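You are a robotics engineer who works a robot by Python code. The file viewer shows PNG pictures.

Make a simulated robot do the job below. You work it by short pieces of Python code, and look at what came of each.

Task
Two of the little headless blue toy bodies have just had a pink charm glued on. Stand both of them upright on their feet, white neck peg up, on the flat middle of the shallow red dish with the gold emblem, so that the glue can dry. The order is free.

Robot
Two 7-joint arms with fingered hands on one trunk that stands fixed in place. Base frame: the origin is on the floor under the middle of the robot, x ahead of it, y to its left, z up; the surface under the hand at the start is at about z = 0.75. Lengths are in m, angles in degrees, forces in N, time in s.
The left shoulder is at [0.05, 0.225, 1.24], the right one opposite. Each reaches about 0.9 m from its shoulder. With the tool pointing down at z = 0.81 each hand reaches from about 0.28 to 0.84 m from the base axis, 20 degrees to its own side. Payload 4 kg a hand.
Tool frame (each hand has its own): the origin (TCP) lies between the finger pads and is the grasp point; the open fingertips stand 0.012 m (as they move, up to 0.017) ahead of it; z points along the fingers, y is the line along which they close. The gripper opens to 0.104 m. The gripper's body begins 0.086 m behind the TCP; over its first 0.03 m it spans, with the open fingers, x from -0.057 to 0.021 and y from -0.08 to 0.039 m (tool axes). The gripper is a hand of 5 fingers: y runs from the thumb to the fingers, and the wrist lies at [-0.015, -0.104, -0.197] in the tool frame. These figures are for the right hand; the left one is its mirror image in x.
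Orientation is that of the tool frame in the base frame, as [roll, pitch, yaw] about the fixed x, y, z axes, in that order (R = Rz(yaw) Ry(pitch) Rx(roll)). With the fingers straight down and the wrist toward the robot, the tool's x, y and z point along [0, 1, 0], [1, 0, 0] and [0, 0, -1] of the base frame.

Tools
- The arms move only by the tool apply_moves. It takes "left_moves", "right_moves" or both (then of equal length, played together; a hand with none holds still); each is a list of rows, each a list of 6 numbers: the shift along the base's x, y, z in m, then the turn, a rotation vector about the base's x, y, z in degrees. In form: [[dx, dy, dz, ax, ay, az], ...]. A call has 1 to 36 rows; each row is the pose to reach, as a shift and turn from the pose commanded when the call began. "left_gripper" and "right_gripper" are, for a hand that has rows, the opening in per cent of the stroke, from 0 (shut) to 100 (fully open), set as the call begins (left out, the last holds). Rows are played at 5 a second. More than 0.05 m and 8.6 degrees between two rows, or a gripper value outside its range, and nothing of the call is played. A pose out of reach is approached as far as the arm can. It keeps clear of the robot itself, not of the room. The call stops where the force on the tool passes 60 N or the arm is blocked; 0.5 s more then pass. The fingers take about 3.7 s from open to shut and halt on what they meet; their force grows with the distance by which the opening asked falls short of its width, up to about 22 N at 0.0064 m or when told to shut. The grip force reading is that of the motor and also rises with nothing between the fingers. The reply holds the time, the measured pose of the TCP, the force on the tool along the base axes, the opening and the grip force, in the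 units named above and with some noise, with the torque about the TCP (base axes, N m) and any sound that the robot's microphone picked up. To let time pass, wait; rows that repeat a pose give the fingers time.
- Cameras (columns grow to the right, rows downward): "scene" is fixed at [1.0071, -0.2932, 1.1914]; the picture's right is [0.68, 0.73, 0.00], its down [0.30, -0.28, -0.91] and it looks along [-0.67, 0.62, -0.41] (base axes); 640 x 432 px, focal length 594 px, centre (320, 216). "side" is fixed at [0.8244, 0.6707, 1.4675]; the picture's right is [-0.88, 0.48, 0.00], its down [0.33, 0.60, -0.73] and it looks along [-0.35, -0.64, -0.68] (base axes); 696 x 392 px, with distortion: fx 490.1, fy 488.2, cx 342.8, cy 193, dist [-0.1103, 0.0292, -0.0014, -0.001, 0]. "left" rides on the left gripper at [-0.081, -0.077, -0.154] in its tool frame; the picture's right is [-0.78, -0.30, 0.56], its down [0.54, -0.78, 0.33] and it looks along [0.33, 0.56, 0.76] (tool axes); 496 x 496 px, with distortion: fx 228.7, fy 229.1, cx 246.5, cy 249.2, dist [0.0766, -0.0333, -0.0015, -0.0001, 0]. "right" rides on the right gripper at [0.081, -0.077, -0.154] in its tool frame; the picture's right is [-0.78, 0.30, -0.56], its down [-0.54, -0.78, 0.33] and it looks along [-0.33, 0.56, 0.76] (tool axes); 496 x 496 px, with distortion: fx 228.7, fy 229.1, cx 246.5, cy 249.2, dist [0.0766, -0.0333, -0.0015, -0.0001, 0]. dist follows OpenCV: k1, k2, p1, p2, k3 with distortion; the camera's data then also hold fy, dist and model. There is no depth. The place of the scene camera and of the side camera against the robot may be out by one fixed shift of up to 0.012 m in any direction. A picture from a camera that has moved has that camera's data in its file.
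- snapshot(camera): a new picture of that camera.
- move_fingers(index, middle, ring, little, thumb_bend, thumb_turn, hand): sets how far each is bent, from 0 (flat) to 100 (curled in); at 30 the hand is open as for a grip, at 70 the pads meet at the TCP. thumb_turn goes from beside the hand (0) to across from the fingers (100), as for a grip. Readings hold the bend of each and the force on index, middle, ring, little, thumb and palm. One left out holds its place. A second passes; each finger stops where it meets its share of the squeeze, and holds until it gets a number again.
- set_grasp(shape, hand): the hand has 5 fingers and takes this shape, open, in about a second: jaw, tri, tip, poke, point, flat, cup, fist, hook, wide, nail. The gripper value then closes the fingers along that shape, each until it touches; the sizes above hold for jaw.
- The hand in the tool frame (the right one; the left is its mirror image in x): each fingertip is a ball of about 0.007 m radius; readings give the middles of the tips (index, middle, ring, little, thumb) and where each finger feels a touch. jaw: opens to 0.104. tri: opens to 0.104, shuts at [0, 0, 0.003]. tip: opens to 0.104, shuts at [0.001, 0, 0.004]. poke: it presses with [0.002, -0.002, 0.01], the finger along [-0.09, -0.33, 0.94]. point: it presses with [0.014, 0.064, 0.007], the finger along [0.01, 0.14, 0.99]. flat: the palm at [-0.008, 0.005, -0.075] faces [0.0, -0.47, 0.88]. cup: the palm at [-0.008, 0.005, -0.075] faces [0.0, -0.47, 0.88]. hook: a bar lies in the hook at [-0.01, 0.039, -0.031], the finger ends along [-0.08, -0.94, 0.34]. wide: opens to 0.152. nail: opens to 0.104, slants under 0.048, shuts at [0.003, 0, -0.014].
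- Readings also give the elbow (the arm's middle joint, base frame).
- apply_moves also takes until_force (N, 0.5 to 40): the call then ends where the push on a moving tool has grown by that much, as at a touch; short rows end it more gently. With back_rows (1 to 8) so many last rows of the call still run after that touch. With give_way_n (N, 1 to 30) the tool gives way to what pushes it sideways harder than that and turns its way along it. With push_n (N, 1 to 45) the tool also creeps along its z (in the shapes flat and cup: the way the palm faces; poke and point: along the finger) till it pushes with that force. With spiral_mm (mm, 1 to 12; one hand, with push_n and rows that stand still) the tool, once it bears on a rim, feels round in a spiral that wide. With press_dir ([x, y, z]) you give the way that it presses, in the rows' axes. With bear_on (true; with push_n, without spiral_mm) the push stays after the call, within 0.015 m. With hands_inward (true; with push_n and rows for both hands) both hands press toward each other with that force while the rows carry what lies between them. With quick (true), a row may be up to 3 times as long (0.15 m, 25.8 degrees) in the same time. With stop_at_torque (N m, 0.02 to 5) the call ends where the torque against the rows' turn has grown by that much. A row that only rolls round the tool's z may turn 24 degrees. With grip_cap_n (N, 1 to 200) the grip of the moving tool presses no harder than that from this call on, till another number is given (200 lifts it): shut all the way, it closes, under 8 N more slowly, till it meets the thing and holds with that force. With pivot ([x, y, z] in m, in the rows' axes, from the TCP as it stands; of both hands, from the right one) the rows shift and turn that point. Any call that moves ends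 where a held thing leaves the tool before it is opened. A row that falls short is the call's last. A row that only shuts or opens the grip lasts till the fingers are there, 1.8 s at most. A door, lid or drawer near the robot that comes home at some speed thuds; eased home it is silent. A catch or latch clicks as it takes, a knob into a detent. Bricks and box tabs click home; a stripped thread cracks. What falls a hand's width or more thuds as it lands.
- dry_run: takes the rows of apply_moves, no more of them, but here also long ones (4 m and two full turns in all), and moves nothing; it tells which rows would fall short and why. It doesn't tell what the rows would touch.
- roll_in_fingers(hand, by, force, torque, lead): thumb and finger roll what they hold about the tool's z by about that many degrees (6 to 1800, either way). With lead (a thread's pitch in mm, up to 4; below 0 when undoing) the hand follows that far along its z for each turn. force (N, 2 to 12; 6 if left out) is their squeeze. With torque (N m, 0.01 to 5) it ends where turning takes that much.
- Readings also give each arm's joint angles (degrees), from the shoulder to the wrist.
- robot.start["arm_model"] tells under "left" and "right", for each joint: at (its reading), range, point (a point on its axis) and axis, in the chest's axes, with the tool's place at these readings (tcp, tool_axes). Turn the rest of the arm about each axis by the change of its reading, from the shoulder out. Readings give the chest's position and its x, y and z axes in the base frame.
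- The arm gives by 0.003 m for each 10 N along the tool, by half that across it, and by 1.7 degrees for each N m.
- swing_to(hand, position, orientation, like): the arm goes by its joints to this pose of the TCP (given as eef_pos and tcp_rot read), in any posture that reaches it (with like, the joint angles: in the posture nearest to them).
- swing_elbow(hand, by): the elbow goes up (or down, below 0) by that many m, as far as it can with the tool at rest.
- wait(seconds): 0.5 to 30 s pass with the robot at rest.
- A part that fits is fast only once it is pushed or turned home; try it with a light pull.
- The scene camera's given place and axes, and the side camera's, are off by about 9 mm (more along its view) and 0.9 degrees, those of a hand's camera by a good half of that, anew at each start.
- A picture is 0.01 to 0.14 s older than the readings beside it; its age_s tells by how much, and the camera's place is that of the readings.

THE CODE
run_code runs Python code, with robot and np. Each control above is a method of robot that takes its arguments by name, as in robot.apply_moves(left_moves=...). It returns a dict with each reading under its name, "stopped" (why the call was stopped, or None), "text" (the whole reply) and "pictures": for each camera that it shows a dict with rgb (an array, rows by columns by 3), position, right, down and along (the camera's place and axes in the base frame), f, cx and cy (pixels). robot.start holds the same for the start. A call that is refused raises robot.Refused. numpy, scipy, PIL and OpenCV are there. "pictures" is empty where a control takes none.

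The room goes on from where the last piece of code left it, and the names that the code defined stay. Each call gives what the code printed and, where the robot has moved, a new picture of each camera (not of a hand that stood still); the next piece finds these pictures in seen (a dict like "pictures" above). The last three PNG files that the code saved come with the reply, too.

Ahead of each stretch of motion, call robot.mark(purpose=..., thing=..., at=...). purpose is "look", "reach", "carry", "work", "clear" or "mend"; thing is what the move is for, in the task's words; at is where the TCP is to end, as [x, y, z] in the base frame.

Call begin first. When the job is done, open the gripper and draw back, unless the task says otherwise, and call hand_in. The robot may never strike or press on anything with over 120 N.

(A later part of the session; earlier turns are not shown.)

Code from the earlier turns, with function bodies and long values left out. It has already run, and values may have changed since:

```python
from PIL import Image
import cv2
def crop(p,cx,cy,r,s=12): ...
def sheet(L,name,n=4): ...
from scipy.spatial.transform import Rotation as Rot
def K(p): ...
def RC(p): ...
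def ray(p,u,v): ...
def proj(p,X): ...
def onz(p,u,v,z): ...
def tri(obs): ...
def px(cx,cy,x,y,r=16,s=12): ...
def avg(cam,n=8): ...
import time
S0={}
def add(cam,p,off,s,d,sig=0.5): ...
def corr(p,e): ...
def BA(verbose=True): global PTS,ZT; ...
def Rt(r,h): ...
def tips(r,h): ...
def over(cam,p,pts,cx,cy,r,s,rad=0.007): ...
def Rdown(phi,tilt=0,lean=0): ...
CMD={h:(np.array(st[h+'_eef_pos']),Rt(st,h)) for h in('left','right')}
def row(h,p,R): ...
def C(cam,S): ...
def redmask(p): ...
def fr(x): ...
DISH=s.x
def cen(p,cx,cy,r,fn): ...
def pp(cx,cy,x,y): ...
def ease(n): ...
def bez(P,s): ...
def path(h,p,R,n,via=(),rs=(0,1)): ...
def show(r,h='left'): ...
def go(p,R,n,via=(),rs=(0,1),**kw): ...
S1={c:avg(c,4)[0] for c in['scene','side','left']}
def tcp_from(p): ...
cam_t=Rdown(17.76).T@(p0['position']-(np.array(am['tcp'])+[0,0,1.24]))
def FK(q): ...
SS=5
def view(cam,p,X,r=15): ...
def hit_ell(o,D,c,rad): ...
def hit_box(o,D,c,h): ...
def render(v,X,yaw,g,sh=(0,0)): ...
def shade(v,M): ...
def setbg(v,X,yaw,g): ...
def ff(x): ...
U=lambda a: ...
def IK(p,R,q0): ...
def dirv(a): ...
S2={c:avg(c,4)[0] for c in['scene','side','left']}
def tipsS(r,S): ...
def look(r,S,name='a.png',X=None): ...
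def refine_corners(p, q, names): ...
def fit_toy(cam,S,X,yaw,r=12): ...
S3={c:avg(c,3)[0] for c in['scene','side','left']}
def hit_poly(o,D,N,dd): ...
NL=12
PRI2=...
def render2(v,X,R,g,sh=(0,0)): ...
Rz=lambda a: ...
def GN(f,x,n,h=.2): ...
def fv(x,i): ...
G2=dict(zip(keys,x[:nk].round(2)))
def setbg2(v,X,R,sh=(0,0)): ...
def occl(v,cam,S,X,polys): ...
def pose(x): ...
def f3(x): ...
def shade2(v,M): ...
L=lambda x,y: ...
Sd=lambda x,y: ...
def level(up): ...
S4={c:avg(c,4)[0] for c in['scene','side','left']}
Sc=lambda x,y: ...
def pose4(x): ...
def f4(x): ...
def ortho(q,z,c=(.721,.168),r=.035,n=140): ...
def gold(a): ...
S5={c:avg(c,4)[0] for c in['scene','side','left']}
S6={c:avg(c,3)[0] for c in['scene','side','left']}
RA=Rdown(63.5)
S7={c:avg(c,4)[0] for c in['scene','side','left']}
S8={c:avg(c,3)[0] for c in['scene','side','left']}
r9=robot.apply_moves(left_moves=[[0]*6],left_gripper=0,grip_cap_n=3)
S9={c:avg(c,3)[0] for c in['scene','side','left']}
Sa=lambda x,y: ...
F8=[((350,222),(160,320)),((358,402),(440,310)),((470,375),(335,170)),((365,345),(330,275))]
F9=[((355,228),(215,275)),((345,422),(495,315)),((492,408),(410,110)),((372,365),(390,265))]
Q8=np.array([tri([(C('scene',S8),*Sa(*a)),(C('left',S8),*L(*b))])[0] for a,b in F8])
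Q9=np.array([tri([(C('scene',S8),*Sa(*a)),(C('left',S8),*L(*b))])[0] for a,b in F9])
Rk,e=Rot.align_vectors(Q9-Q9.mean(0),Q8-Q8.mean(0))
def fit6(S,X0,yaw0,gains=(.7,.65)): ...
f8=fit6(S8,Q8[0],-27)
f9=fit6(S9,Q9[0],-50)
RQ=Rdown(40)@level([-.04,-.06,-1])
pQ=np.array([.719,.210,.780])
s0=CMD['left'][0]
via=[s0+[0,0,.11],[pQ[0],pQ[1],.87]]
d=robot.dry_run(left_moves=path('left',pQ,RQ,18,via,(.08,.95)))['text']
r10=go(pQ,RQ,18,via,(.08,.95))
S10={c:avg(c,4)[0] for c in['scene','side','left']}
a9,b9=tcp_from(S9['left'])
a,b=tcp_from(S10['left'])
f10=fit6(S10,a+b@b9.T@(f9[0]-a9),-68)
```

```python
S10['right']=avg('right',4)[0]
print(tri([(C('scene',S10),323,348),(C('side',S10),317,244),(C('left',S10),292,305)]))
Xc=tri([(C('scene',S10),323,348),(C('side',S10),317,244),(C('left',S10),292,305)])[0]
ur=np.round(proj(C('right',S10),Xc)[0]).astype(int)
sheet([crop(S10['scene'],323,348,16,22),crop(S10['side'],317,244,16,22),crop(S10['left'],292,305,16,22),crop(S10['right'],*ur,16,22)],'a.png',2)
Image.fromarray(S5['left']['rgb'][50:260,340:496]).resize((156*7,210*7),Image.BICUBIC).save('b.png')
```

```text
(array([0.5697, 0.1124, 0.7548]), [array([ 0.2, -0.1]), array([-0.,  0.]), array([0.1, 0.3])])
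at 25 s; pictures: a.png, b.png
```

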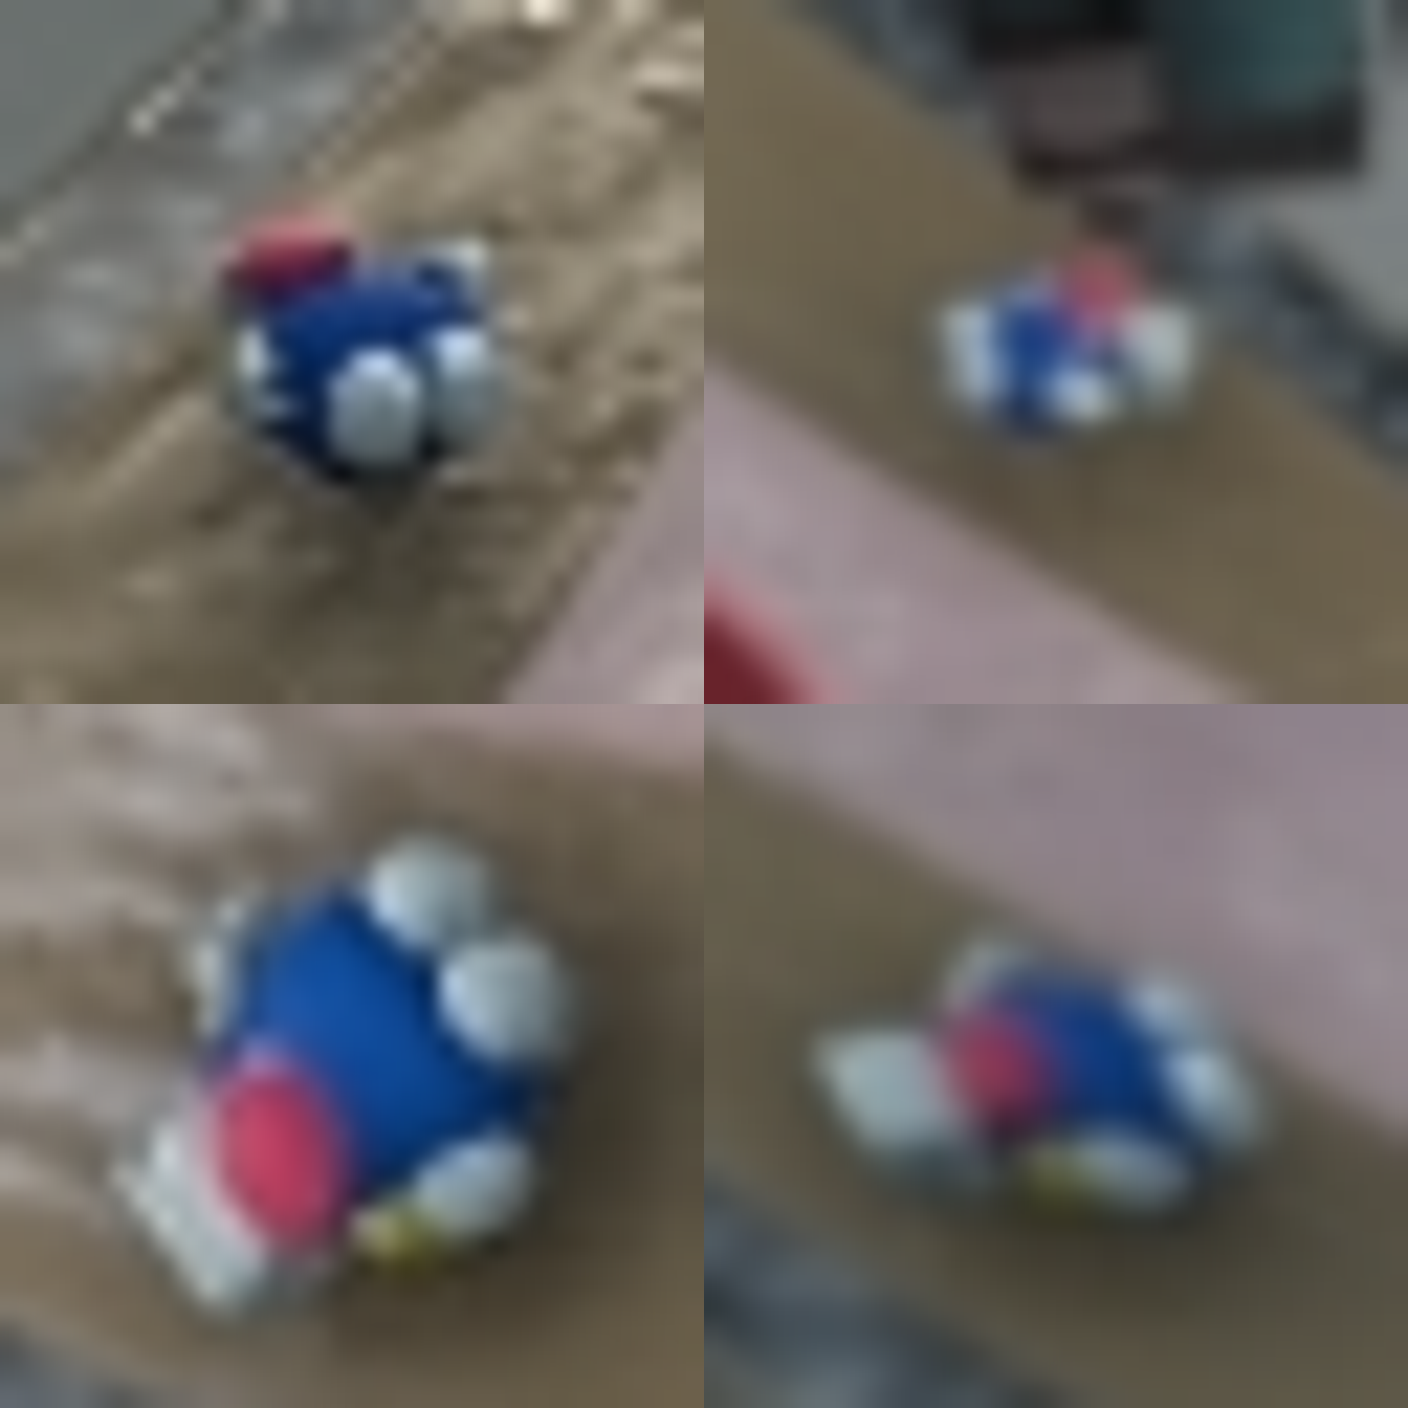

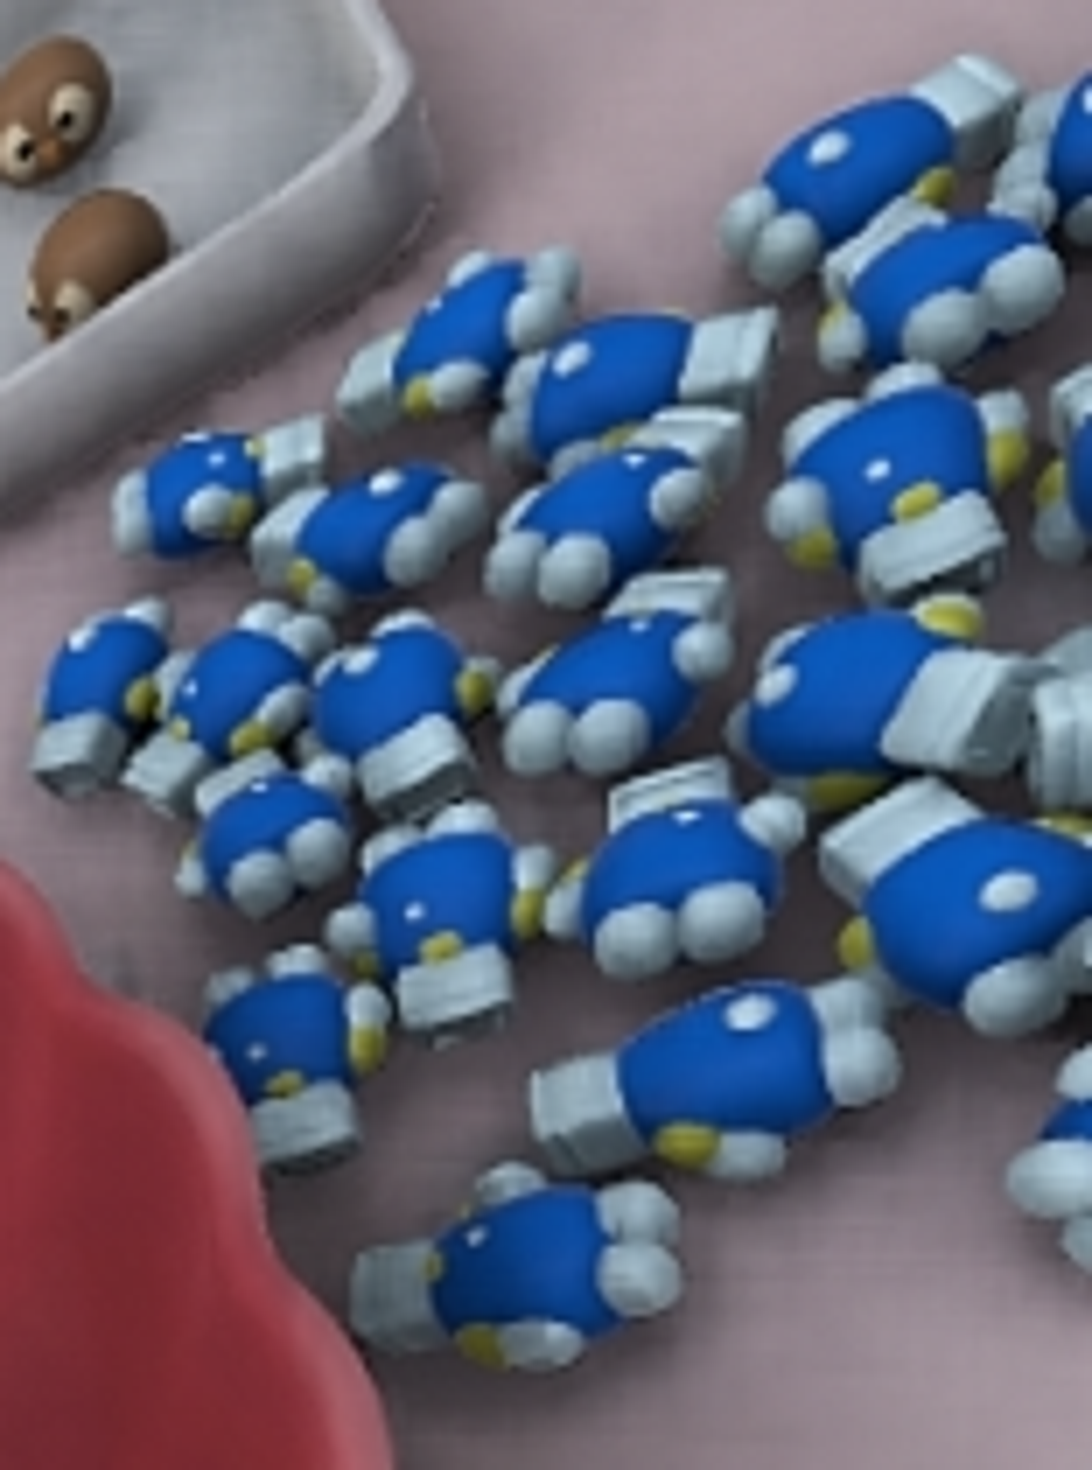

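```python
A_=np.array
def chain(o,D,a,b,ra,rb,n): return np.min([hit_ell(o,D,a+(b-a)*s,(ra+(rb-ra)*s)*np.ones(3)) for s in np.linspace(0,1,n)],0)
def g3(g,k): return A_([g[k+'x'],g[k+'y'],g[k+'z']])
def render2(v,X,R,g,sh=(0,0)):
    o=((v['o']-X)*1e3+sh[0]*v['R'][0]+sh[1]*v['R'][1])@R;Df=v['D']@R
    sel=np.isfinite(hit_ell(o,Df,A_([0,0,-10.5]),np.ones(3)*13.5));D=Df[sel];k=g['tp']/6
    tb,ax=hit_poly(o,D,A_([[0,0,1],[1,0,k],[-1,0,k],[0,1,k],[0,-1,k],[0,0,-1.]]),A_([0,g['px'],g['px'],g['py'],g['py'],g['ph']]))
    I=np.inf;e3=np.ones(3)
    torso=np.minimum(chain(o,D,A_([g['tx'],0,g['uz']]),A_([g['tx'],0,g['mz']]),A_([g['ua'],g['ub'],2.2]),A_([g['ma'],g['mb'],3.5]),3),chain(o,D,A_([g['tx'],0,g['mz']]),A_([g['tx'],0,g['tz']]),A_([g['ma'],g['mb'],3.5]),A_([g['ta'],g['tb'],g['tc']]),3))
    sl=[];hd=[]
    for s in'RL':
        a,b=g3(g,s+'s'),g3(g,s+'h');sl.append(chain(o,D,a,a+.3*(b-a),g['yr'],g['yr'],2));hd.append(chain(o,D,a+.6*(b-a),b,g['hr']*.9,g['hr'],2))
    ft=np.min([hit_ell(o,D,A_([g['fx'],s*g['fy'],g['fz']]),A_([g['fa'],g['fb'],g['fc']])) for s in(1,-1)],0)
    Ts=[np.full(len(D),1e9),np.where(ax==0,tb,I),np.where(ax==1,tb,I),np.where(ax==2,tb,I),np.where(ax>2,tb,I),torso,hit_ell(o,D,A_([3.7,0,-6.]),e3*1.),np.min(sl,0),np.min(hd,0),hit_ell(o,D,g3(g,'c'),A_([g['ct'],g['cr'],g['cr']])),ft,hit_ell(o,D,A_([g['lx'],0,g['lz']]),e3*1.5)]
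    lab=np.zeros(len(Df),int);lab[sel]=np.argmin(Ts,0);n=2*v['r']
    return np.stack([cv2.resize(cv2.GaussianBlur((lab==k).reshape(n*SS,n*SS).astype(np.float32),(0,0),v['blur']*SS),(n,n),interpolation=cv2.INTER_AREA) for k in range(NL)],-1)
PRI2[5]=[130,125,70];PRI2[9]=[120,135,140];PRI2[8]=[170,50,85];PRI2[4]=[18,55,125]
G3=dict(px=3.1,py=3.6,ph=5.9,tp=.1,tx=0,uz=-7.5,ua=3.8,ub=4.9,mz=-11,ma=4.9,mb=5.9,tz=-15,ta=5.2,tb=6.3,tc=3,Rsx=0,Rsy=-5.6,Rsz=-8.5,Rhx=1.5,Rhy=-7,Rhz=-12.5,Lsx=.3,Lsy=5.5,Lsz=-8.3,Lhx=3,Lhy=7,Lhz=-10.5,yr=1.8,hr=1.9,cx=5.8,cy=-1.4,cz=-8.2,cr=3.1,ct=1.8,fx=.3,fy=2.8,fz=-19,fa=3.2,fb=2.6,fc=2.2,lx=-4.8,lz=-14.6)
G2=G3
cp=lambda c,x,y:(c[0]-16+x/22-.5,c[1]-16+y/22-.5)
CC=dict(scene=(323,348),side=(317,244),left=(292,305),right=ur)
FE=dict(charm=dict(scene=(290,255),side=(395,290),left=(280,455),right=(297,365)),rf=dict(scene=(375,410),left=(505,298),right=(510,390)),lf=dict(scene=(463,385),left=(428,190),right=(455,305)),lh=dict(scene=(462,262),side=(380,400),left=(218,260),right=(285,260)),rh=dict(scene=(262,365),left=(475,480),right=(430,465)),peg=dict(side=(455,350),left=(222,510),right=(200,400)))
FP={}
for n,d in FE.items():
    FP[n],e=tri([(C(c,S10),*cp(CC[c],*u)) for c,u in d.items()]);print(n,FP[n],e)
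MP=dict(charm=g3(G3,'c'),rf=[.3,-2.8,-19],lf=[.3,2.8,-19],lh=g3(G3,'Lh'),rh=g3(G3,'Rh'),peg=[0,0,-2.7])
Pm=A_([MP[n] for n in FE]);Pw=A_([FP[n] for n in FE])*1e3
Rl=Rot.align_vectors(Pw-Pw.mean(0),Pm-Pm.mean(0))[0].as_matrix();Xl=(Pw.mean(0)-Rl@Pm.mean(0))/1e3;print(Rl,Xl)
XB2=A_([.7441,.1715,.773])
PO=dict(A=(PTS['A'],Rz(-26.5)),B=(PTS['B'],Rz(201)),D=(XB2,Rz(110)),L=(Xl,Rl))
V=[]
for n,c,S,gn in[('A','scene',S0,1),('A','side',S0,1),('A','right',S0,1),('A','left',S7,.65),('A','left',S8,.65),('B','scene',S0,1),('B','left',S0,1),('B','right',S0,1),('B','left',S1,1),('B','left',S2,.6),('D','scene',S7,1),('D','left',S6,.65),('D','left',S8,1),('D','side',S7,1),('L','scene',S10,.9),('L','side',S10,1),('L','left',S10,1),('L','right',S10,.9)]:
    X,R=PO[n];v=view(c,S[c],X-.0105*R[:,2]+[0,0,.01],17 if c=='left' else 13);v['gain']=gn;v['lam']=6;V.append((n,v))
SH=np.zeros((len(V),2))
for i,(n,v) in enumerate(V):
    for k in range(3):
        setbg2(v,*PO[n],SH[i]);SH[i]=GN(lambda s:shade2(v,render2(v,*PO[n],G3,s))[1],SH[i],3)[0]
keys=list(G3);nk=len(keys);x0=np.r_[[G3[k] for k in keys],np.zeros(9),SH.ravel()]
def pos_(x,n):
    X,R=PO[n]
    if n=='L': return X+x[nk+3:nk+6]*1e-3,Rot.from_rotvec(x[nk+6:nk+9]*8,degrees=True).as_matrix()@R
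    return X,Rz(10*x[nk+'ABD'.index(n)])@R
def fv(x,i):
    n,v=V[i];return shade2(v,render2(v,*pos_(x,n),dict(zip(keys,x[:nk])),x[nk+9+2*i:nk+11+2*i]))
xp=x0.copy();xp[nk+9:]=0;x=x0.copy();t=time.time()
for k in range(2):
    x,c_,sd=GN(lambda x:np.concatenate([fv(x,i)[1] for i in range(len(V))]+[(x-xp)*2.5]),x,2);print(c_,time.time()-t)
    G2=dict(zip(keys,x[:nk]))
    for i,(n,v) in enumerate(V): setbg2(v,*pos_(x,n),x[nk+9+2*i:nk+11+2*i])
xm=x;print({k:round(float(v),2) for k,v in G2.items()},x[nk:]);XL,RL=pos_(x,'L');print(XL,RL)
U2=lambda a:U(a).resize((250,250))
ims=[]
for j in range(0,18,6): ims+=[U2(V[i][1]['img']/V[i][1]['gain']) for i in range(j,j+6)]+[U2(fv(x,i)[0]/V[i][1]['gain']) for i in range(j,j+6)]
sheet(ims,'a.png',6)
```

```text
charm [0.5651 0.1107 0.7601] [array([-0.1,  0.2]), array([0.2, 0.1]), array([0.2, 0.7]), array([ 0.3, -0.5])]
rf [0.5755 0.1079 0.7567] [array([0.2, 0.1]), array([0.1, 0.6]), array([-0. , -0.3])]
lf [0.5769 0.1136 0.7565] [array([ 0.4, -0.1]), array([-0.3,  0.6]), array([0.4, 0.2])]
lh [0.5703 0.1191 0.7576] [array([-0.1,  0.5]), array([ 0.5, -0.2]), array([ 0.3, -0.2]), array([ 0.2, -0.3])]
rh [0.5684 0.1053 0.7564] [array([-0.2,  0.7]), array([-0.3,  0.7]), array([-0. , -0.8])]
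peg [0.5611 0.1143 0.7537] [array([0.3, 0.1]), array([0.5, 0.3]), array([ 0.2, -0.3])]
[[-0.1595  0.2308 -0.9598]
 [ 0.0105  0.9726  0.2322]
 [ 0.9871  0.0269 -0.1576]] [0.5584 0.1148 0.7532]
12442.41161753408 56.75283241271973
12025.305941723962 118.56514358520508
{'px': 3.2, 'py': 3.72, 'ph': 5.72, 'tp': -0.12, 'tx': 0.03, 'uz': -7.53, 'ua': 4.71, 'ub': 5.48, 'mz': -11.47, 'ma': 5.35, 'mb': 6.59, 'tz': -14.58, 'ta': 5.49, 'tb': 6.05, 'tc': 3.95, 'Rsx': 0.03, 'Rsy': -5.45, 'Rsz': -8.54, 'Rhx': 0.37, 'Rhy': -6.53, 'Rhz': -11.95, 'Lsx': 0.45, 'Lsy': 4.65, 'Lsz': -8.5, 'Lhx': 3.12, 'Lhy': 6.04, 'Lhz': -10.55, 'yr': 2.18, 'hr': 2.18, 'cx': 5.6, 'cy': -2.08, 'cz': -8.51, 'cr': 3.29, 'ct': 1.95, 'fx': 0.89, 'fy': 2.57, 'fz': -18.21, 'fa': 2.76, 'fb': 2.42, 'fc': 2.3, 'lx': -4.96, 'lz': -14.12} [ 0.5472  0.3703  0.4535  0.5952  0.2893 -0.9622 -0.4473 -0.4164 -0.2267  0.1817 -0.3029 -0.3076 -0.732  -0.1685 -0.3098 -0.496   0.8527  0.4076
  0.6834  0.6012 -0.5004 -0.4605  0.1694 -0.9965 -0.7452 -0.5309 -0.372  -0.7314  0.4502 -0.4622 -0.4992  0.0087  0.431   0.5623  0.2778 -0.1073
  0.0782  0.2611  0.4405  1.1851  0.528   0.0685  0.7156  0.6099 -0.5985]
[0.559  0.1151 0.7522] [[-0.2152  0.2613 -0.941 ]
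 [ 0.0777  0.9651  0.2502]
 [ 0.9735 -0.0193 -0.228 ]]
at 25 s; pictures: a.png
```

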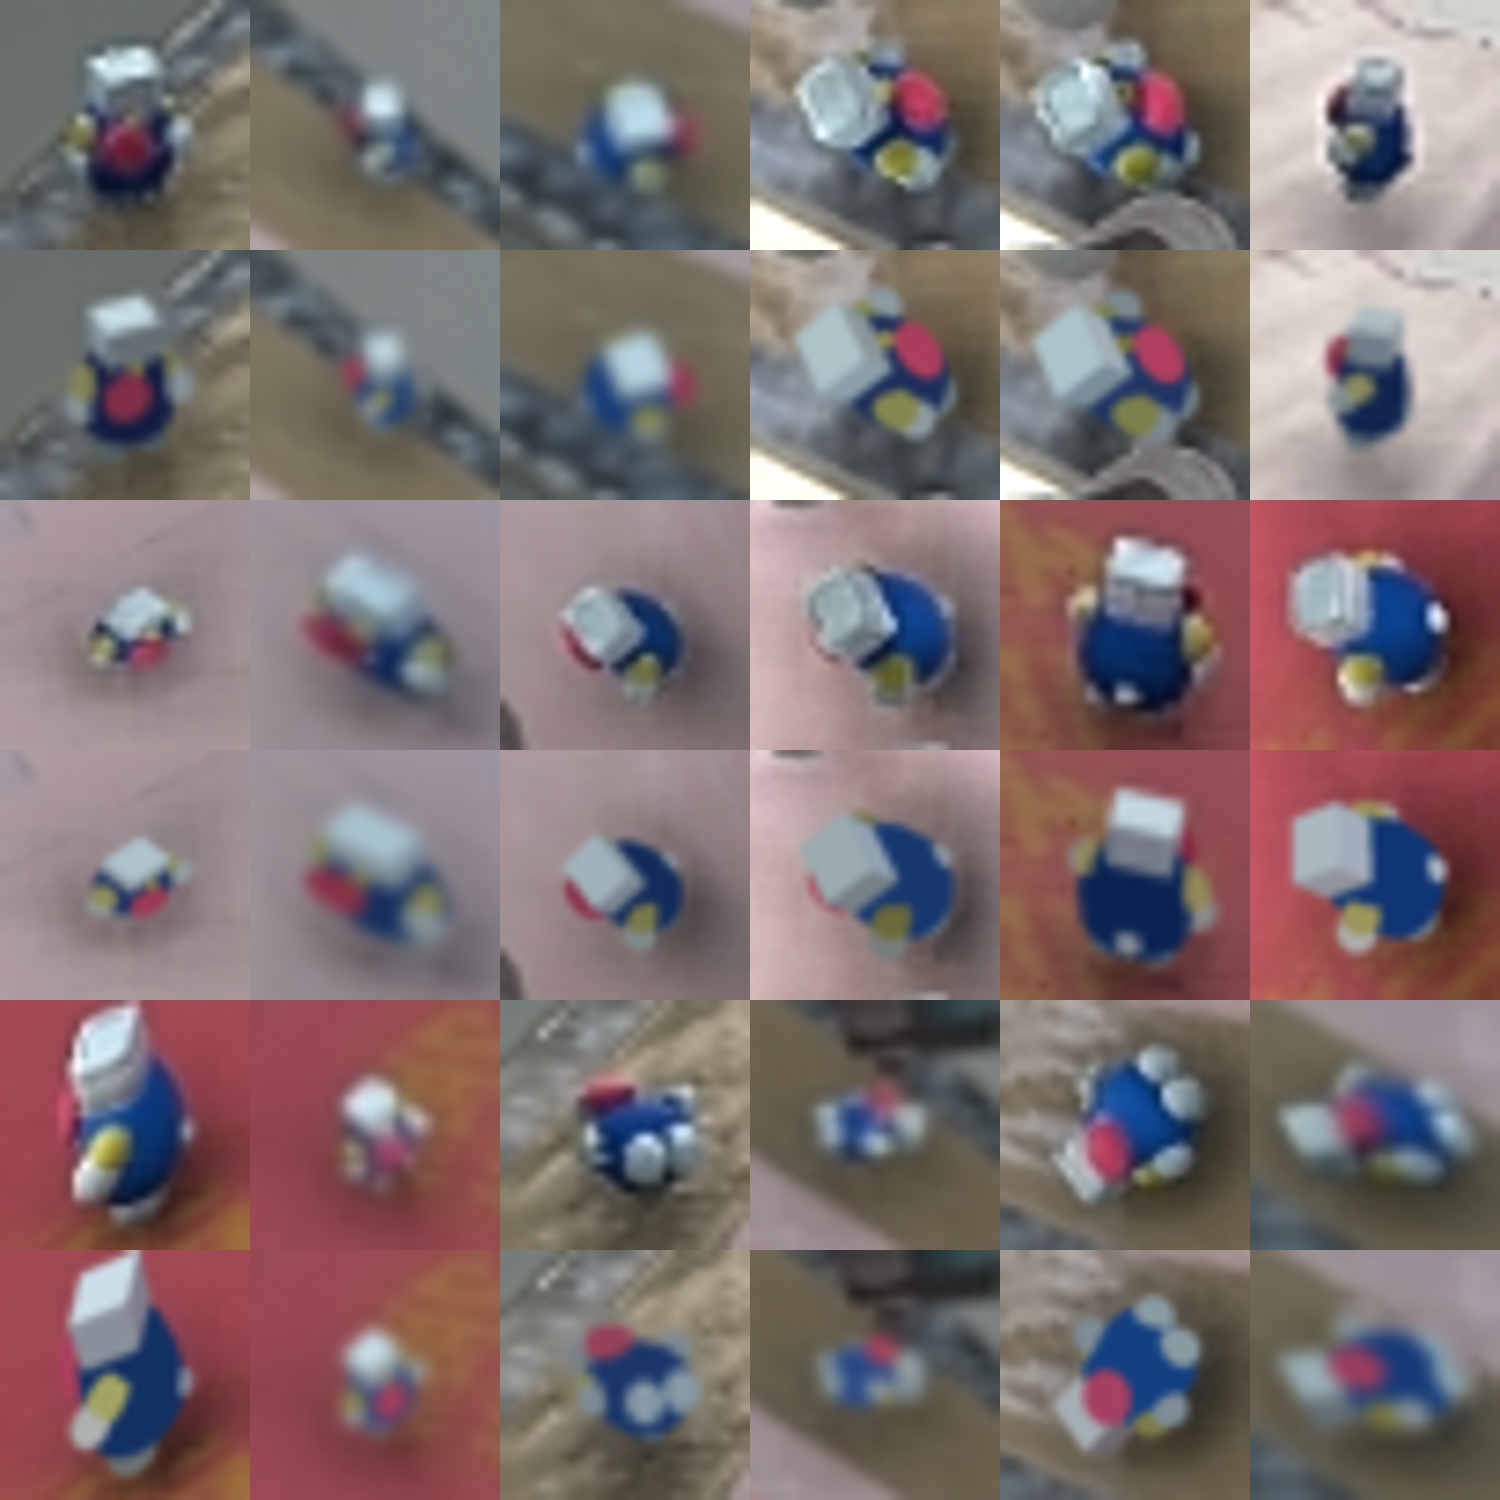

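```python
KN=dict(mDIP=[.012,.003,-.033],mPIP=[.014,.032,-.030],rDIP=[.028,0,-.04],rPIP=[.032,.028,-.036],lDIP=[.04,-.003,-.05],lPIP=[.047,.02,-.05])
CEN={}
def handcrop(S,c,pts,r=48,s=5,ctr=(.015,.005,-.035),rad=.002):
    a,b=tcp_from(S['left']);u=np.round(proj(C(c,S),a+b@ctr)[0]).astype(int);CEN[id(S),c]=(u-r,s)
    im=over(c,S[c],[a+b@p for p in pts],*u,r,s,rad);return Image.fromarray(np.clip(255*(np.array(im)/220)**.65,0,255).astype(np.uint8))
sheet([handcrop(S,c,KN.values(),50,7) for S in(S10,S1) for c in('scene','side')],'a.png',2)
sheet([handcrop(S,c,KN.values(),50,7) for S in(S4,S3) for c in('scene','side')],'b.png',2)
sheet([handcrop(S,c,[cam_t],50,5,cam_t+[0,-.02,-.02]) for c in('scene','side') for S in(S10,S1,S4)],'c.png',3)
q=C('left',S10)
for u in[(260,324),(340,366),(420,406),(490,440)]: print(onz(q,*u,.7492))
q=C('scene',S0)
for u in[(215,431),(318,333),(427,228)]: print(onz(q,*u,.7492))
```

```text
[0.5343 0.1325 0.7492]
[0.5543 0.0567 0.7492]
[0.5679 0.0095 0.7492]
[ 0.5765 -0.0219  0.7492]
[ 0.5883 -0.0588  0.7492]
[0.5364 0.1347 0.7492]
[0.4388 0.4909 0.7492]
at 25 s; pictures: a.png, b.png, c.png
```

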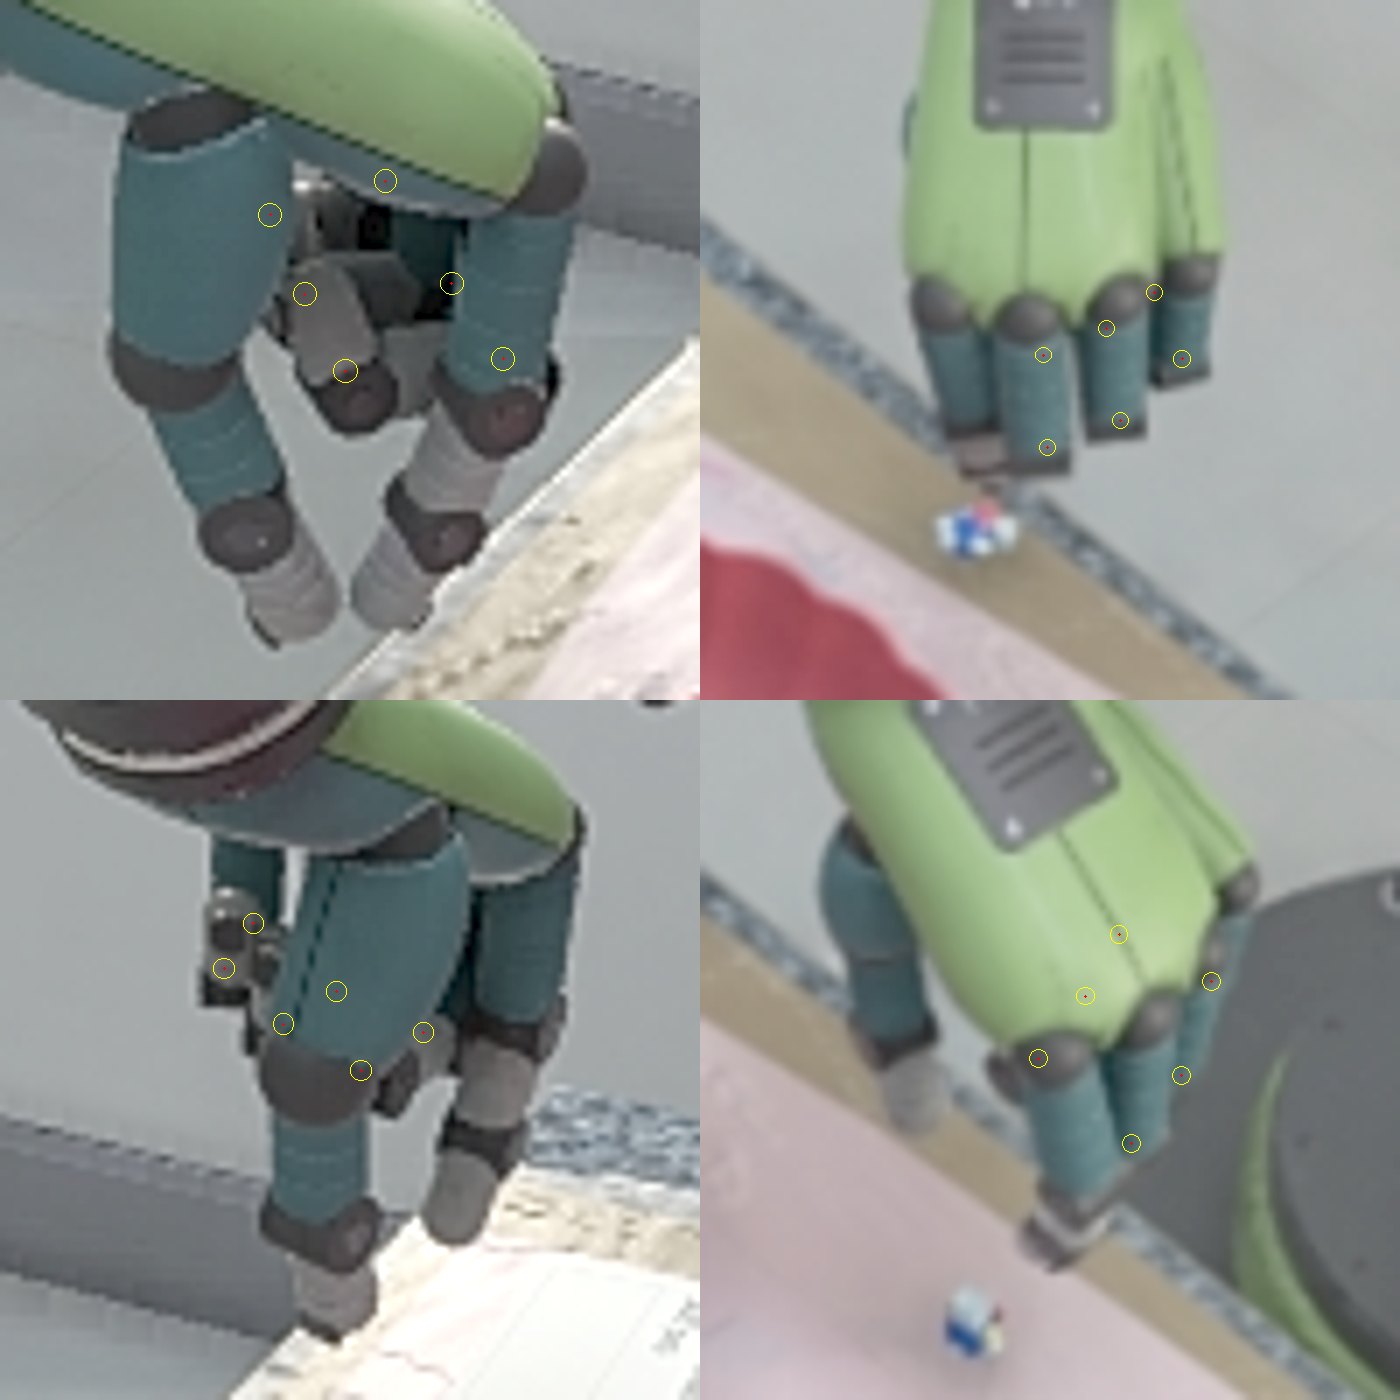

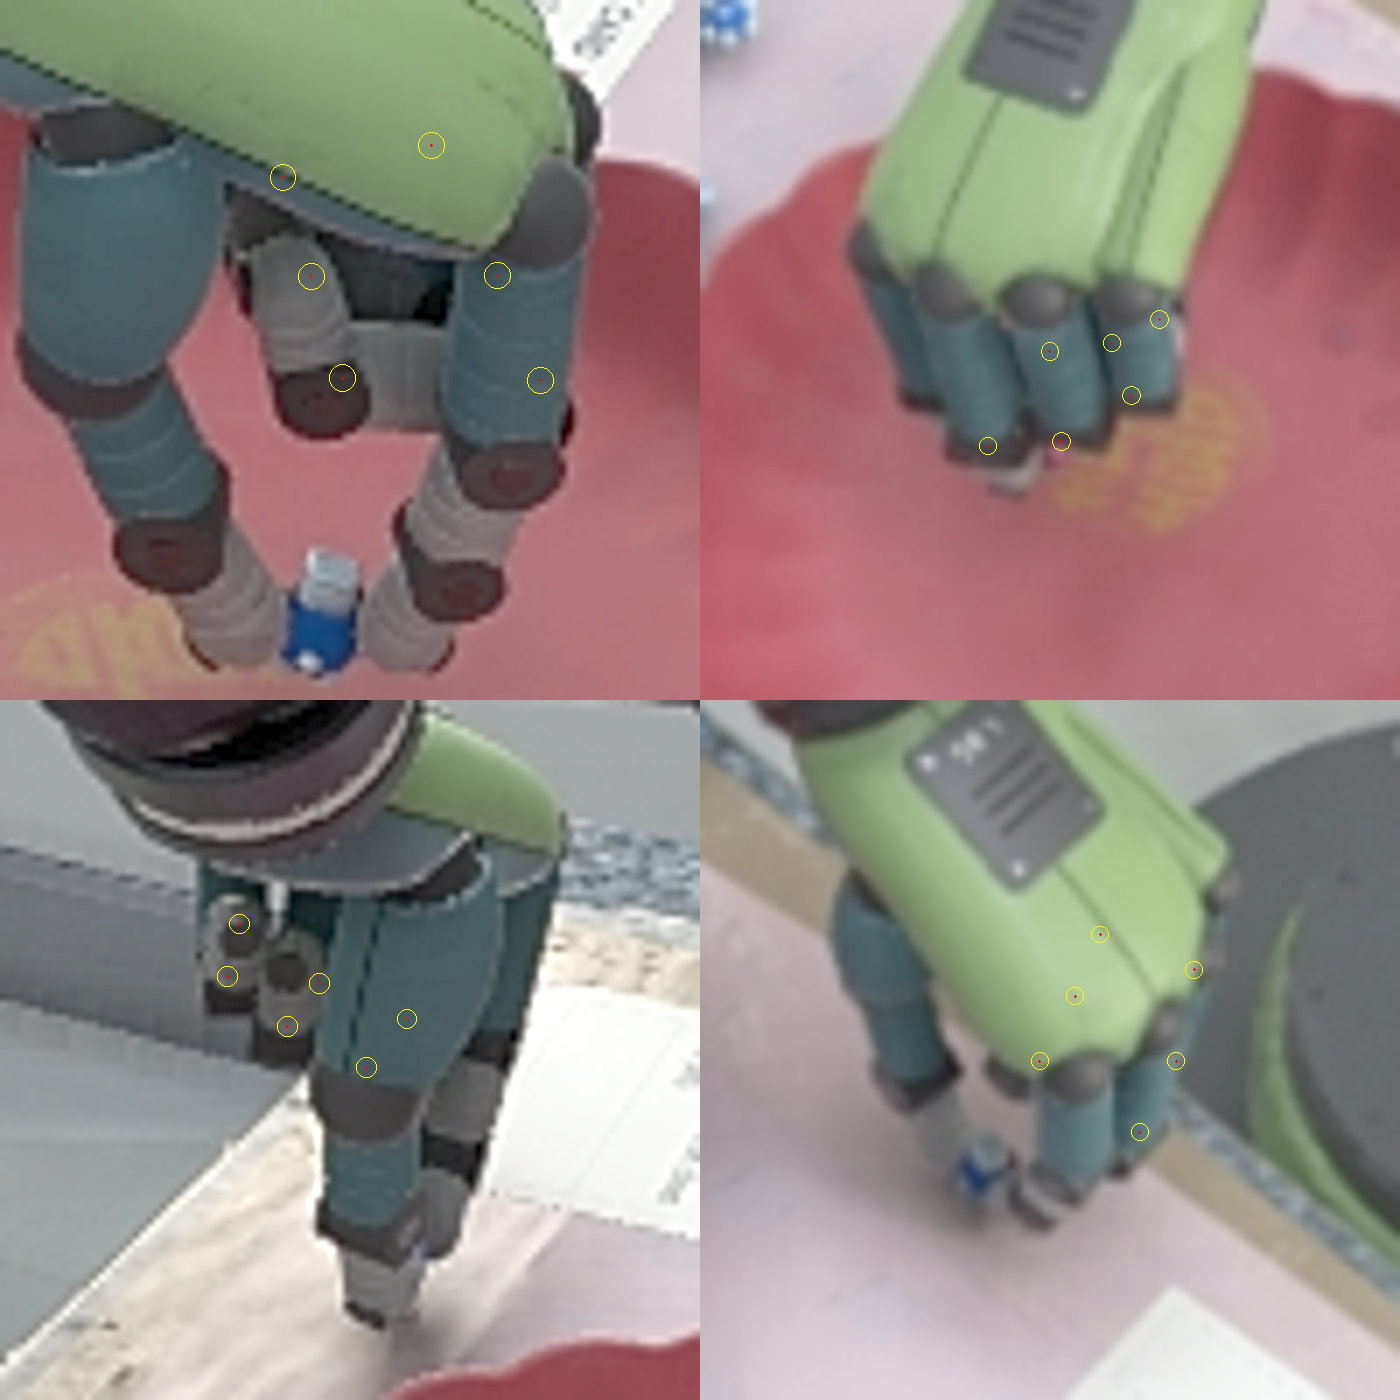

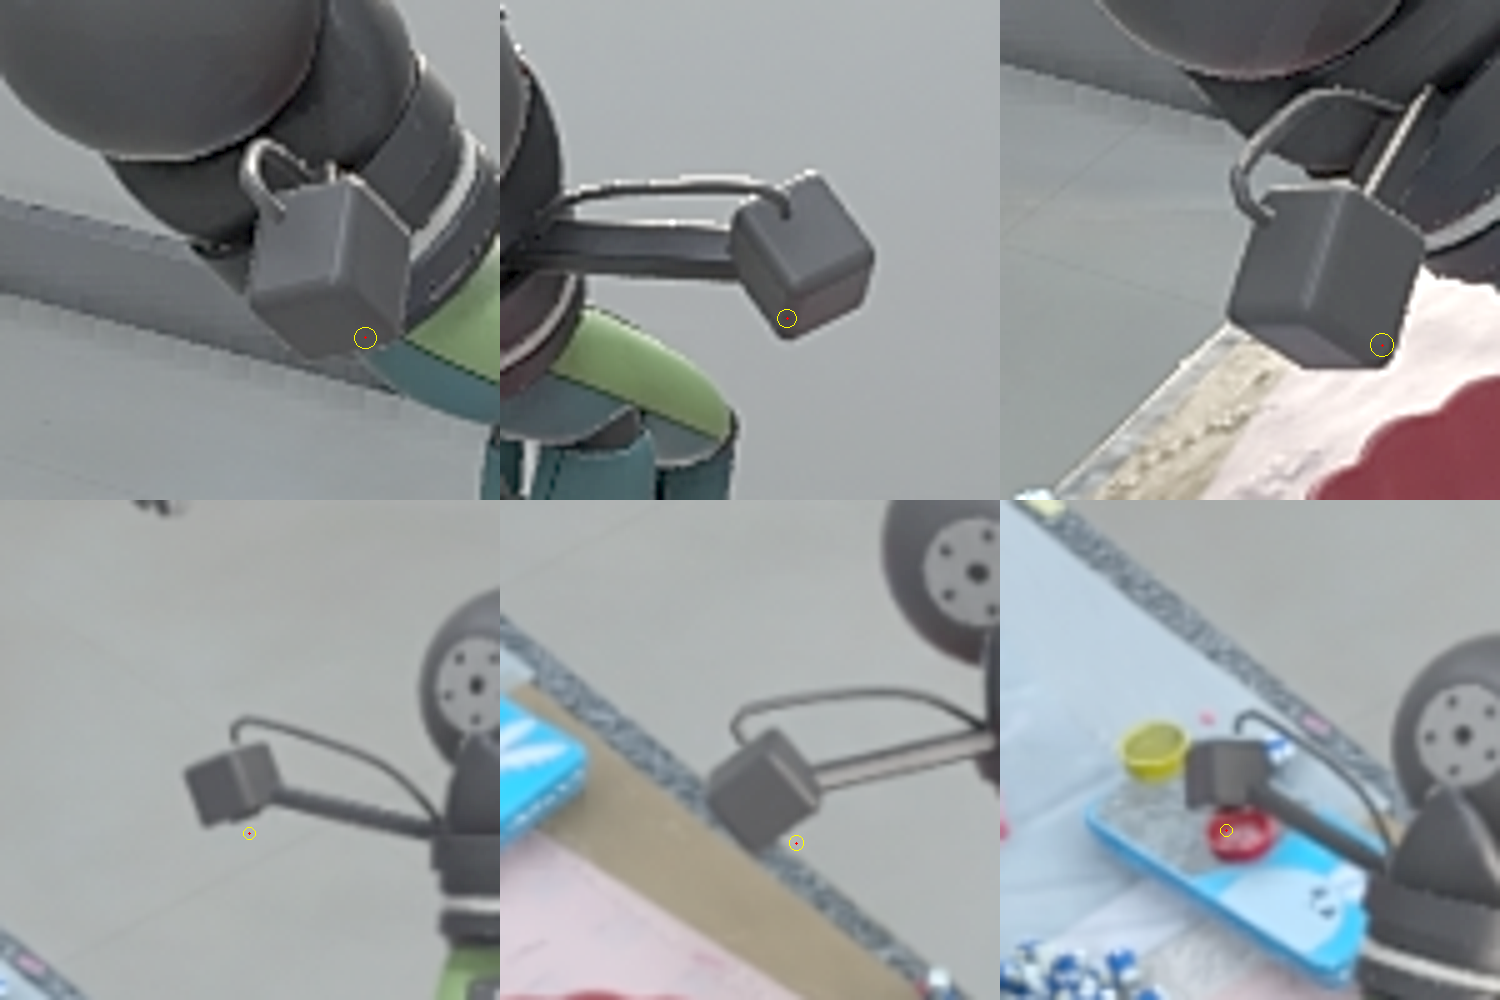

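```python
upL=dirv(165.5)*np.cos(np.radians(11.3))+[0,0,-np.sin(np.radians(11.3))]
print(XL-.0107*RL[:,2],Xl-.0107*Rl[:,2])
cL=(XL-.0107*RL[:,2]+Xl-.0107*Rl[:,2])/2
PHI=-104.5;AL=66;RK=Rdown(PHI,AL)
mid_t=np.array([0,-.0015,.0037])
pK=np.array([cL[0],cL[1],.7564])-RK@mid_t;print(pK,'up in tool',RK.T@upL)
def path2(ps,angs,n):
    return [(bez(ps,s),Rdown(*bez(angs,s))) for s in ease(n)]
s0=CMD['left'][0];pH=pK+[0,0,.010]
PP=path2([s0,s0+[-.01,0,.02],pH+[0,0,.06],pH+[0,0,.05],pH],[[61.3,0],[15,0],[-65,25],[PHI,AL],[PHI,AL]],32)
rows=[row('left',*a) for a in PP]
print(max(np.degrees(Rot.from_matrix(PP[i+1][1]@PP[i][1].T).magnitude()) for i in range(len(PP)-1)),rows[-1])
print(robot.dry_run(left_moves=rows)['text'])
q=np.array(r10['left_joint angles'])
for i,a in enumerate(PP):
    q=IK(*a,q)
    if i%4==3: print(q.round())
for phi in(-100,-70,-40,0):
    Rq=Rdown(phi)@level(RK.T@upL)
    print(phi,robot.dry_run(left_moves=rows[1::2]+[row('left',pK+[0,0,.08],RK),row('left',[.72,.215,.82],Rq),row('left',[.72,.215,.765],Rq)])['text'],IK([.72,.215,.765],Rq,q).round())
```

```text
[0.5691 0.1124 0.7546] [0.5687 0.1123 0.7549]
[0.5652 0.1118 0.7579] up in tool [-0.5779  0.     -0.8161]
9.270982091854751 [np.float64(-0.0019855576411001996), np.float64(-0.013546604404807289), np.float64(-0.03989507442061957), np.float64(85.42340174892144), np.float64(-34.08757805581938), np.float64(-140.82898239225054)]
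every row is in reach
left fingertips at the last pose, as now bent (base frame): [[0.568, 0.105, 0.766], [0.528, 0.126, 0.795], [0.528, 0.129, 0.814], [0.527, 0.13, 0.826], [0.571, 0.12, 0.767]]
[ 53.  23. -78.  88.  21. -98. 106.]
[ 57.  29. -83.  95.  23. -85.  86.]
[ 62.  33. -91.  99.  23. -69.  60.]
[  66.   38. -102.  102.   15.  -51.   37.]
[  65.   43. -106.  102.   -5.  -31.   27.]
[ 48.  46. -89.  95. -33.  -9.  25.]
[ 29.  43. -65.  88. -42.   9.  12.]
[ 25.  40. -59.  84. -42.  14.   6.]
-100 left hand would fall short: row 18, 19 (row 18: the arm is stretched; short by 0.062 m and 45.0 degrees; no clear posture reaches the last pose from here)
left fingertips at the last pose, as now bent (base frame): [[0.717, 0.21, 0.763], [0.755, 0.213, 0.8], [0.774, 0.213, 0.797], [0.786, 0.212, 0.795], [0.721, 0.224, 0.763]] [  71.    8. -114.    7.  -36.   75.   83.]
-70 left hand would fall short: row 18, 19 (row 18: the arm is stretched; short by 0.047 m and 31.0 degrees; no clear posture reaches the last pose from here)
left fingertips at the last pose, as now bent (base frame): [[0.72, 0.208, 0.763], [0.752, 0.231, 0.8], [0.768, 0.24, 0.797], [0.779, 0.245, 0.795], [0.716, 0.223, 0.763]] [  69.   12. -126.    7.   -8.   67.  102.]
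-40 left hand would fall short: row 18, 19 (row 18: the arm is stretched; short by 0.023 m and 15.0 degrees; no clear posture reaches the last pose from here)
left fingertips at the last pose, as now bent (base frame): [[0.723, 0.209, 0.763], [0.74, 0.244, 0.8], [0.749, 0.26, 0.797], [0.757, 0.27, 0.795], [0.713, 0.22, 0.763]] [  65.   14. -115.    7.   -8.   57.  119.]
0 every row is in reach
left fingertips at the last pose, as now bent (base frame): [[0.727, 0.212, 0.763], [0.717, 0.249, 0.8], [0.714, 0.268, 0.797], [0.713, 0.28, 0.795], [0.712, 0.213, 0.763]] [  64.   26. -104.   34.  -18.   24.  148.]
at 25 s; pictures: scene, side
```

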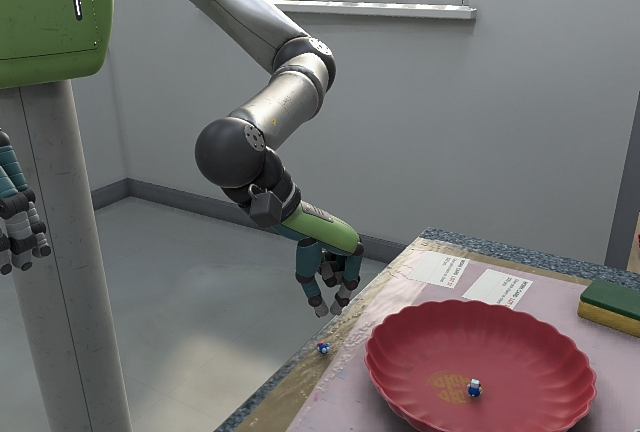

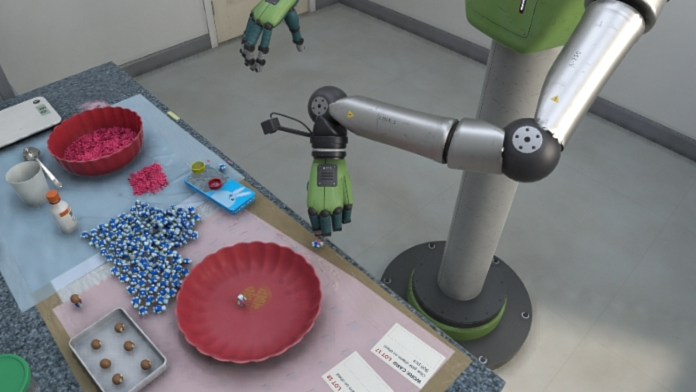

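```python
pE=np.array([.708,.198,.765])
for phi in(0,15,30):
  for dt,dl in[(0,0),(-8,8),(-8,-8),(8,0)]:
    CP=path2([pK,pK+[0,0,.08],pK+[0,0,.11],pE+[0,0,.11],pE+[0,0,.06],pE],[[PHI,AL,0],[PHI,AL,0],[-60,10,0],[phi,-30,0],[phi,-35.3+dt,dl],[phi,-35.3+dt,dl]],19)
    print(phi,dt,dl,robot.dry_run(left_moves=rows[1::2]+[row('left',pK,RK)]+[row('left',*a) for a in CP])['text'].split('\n')[0])
    if dt==0:
        qq=q.copy()
        for i,a in enumerate(CP):
            qq=IK(*a,qq)
            if i%3==0: print('   ',qq.round())
```

```text
0 0 0 every row is in reach
    [ 26.  40. -60.  85. -42.  13.   8.]
    [ 56.  47. -96.  97. -21. -10.  20.]
    [  86.   38. -122.   95.   33.  -22.   25.]
    [  85.   36. -117.   76.   94.  -23.    9.]
    [  73.   36. -102.   61.  113.  -22.    7.]
    [ 63.  33. -91.  51. 122. -21.  -2.]
    [ 57.  29. -83.  42. 126. -23. -12.]
0 -8 8 every row is in reach
0 -8 -8 every row is in reach
0 8 0 every row is in reach
15 0 0 every row is in reach
    [ 26.  40. -60.  85. -42.  13.   8.]
    [ 56.  47. -96.  97. -20. -11.  20.]
    [  82.   39. -116.   96.   33.  -27.   24.]
    [  82.   37. -111.   79.   73.  -28.   32.]
    [  73.   38. -103.   70.   70.  -20.   59.]
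    [ 64.  36. -95.  62.  59. -14.  73.]
    [ 62.  33. -97.  56.  62.  -9.  71.]
15 -8 8 every row is in reach
15 -8 -8 every row is in reach
15 8 0 every row is in reach
30 0 0 every row is in reach
    [ 26.  40. -60.  85. -42.  13.   8.]
    [ 56.  47. -96.  97. -20. -11.  19.]
    [  79.   40. -111.   97.   32.  -31.   25.]
    [  76.   39. -102.   82.   58.  -36.   47.]
    [ 64.  39. -88.  75.  41. -34.  85.]
    [ 54.  36. -79.  69.  26. -31. 103.]
    [ 51.  33. -78.  63.  21. -27. 106.]
30 -8 8 every row is in reach
30 -8 -8 every row is in reach
30 8 0 every row is in reach
at 25 s; pictures: scene, side
```

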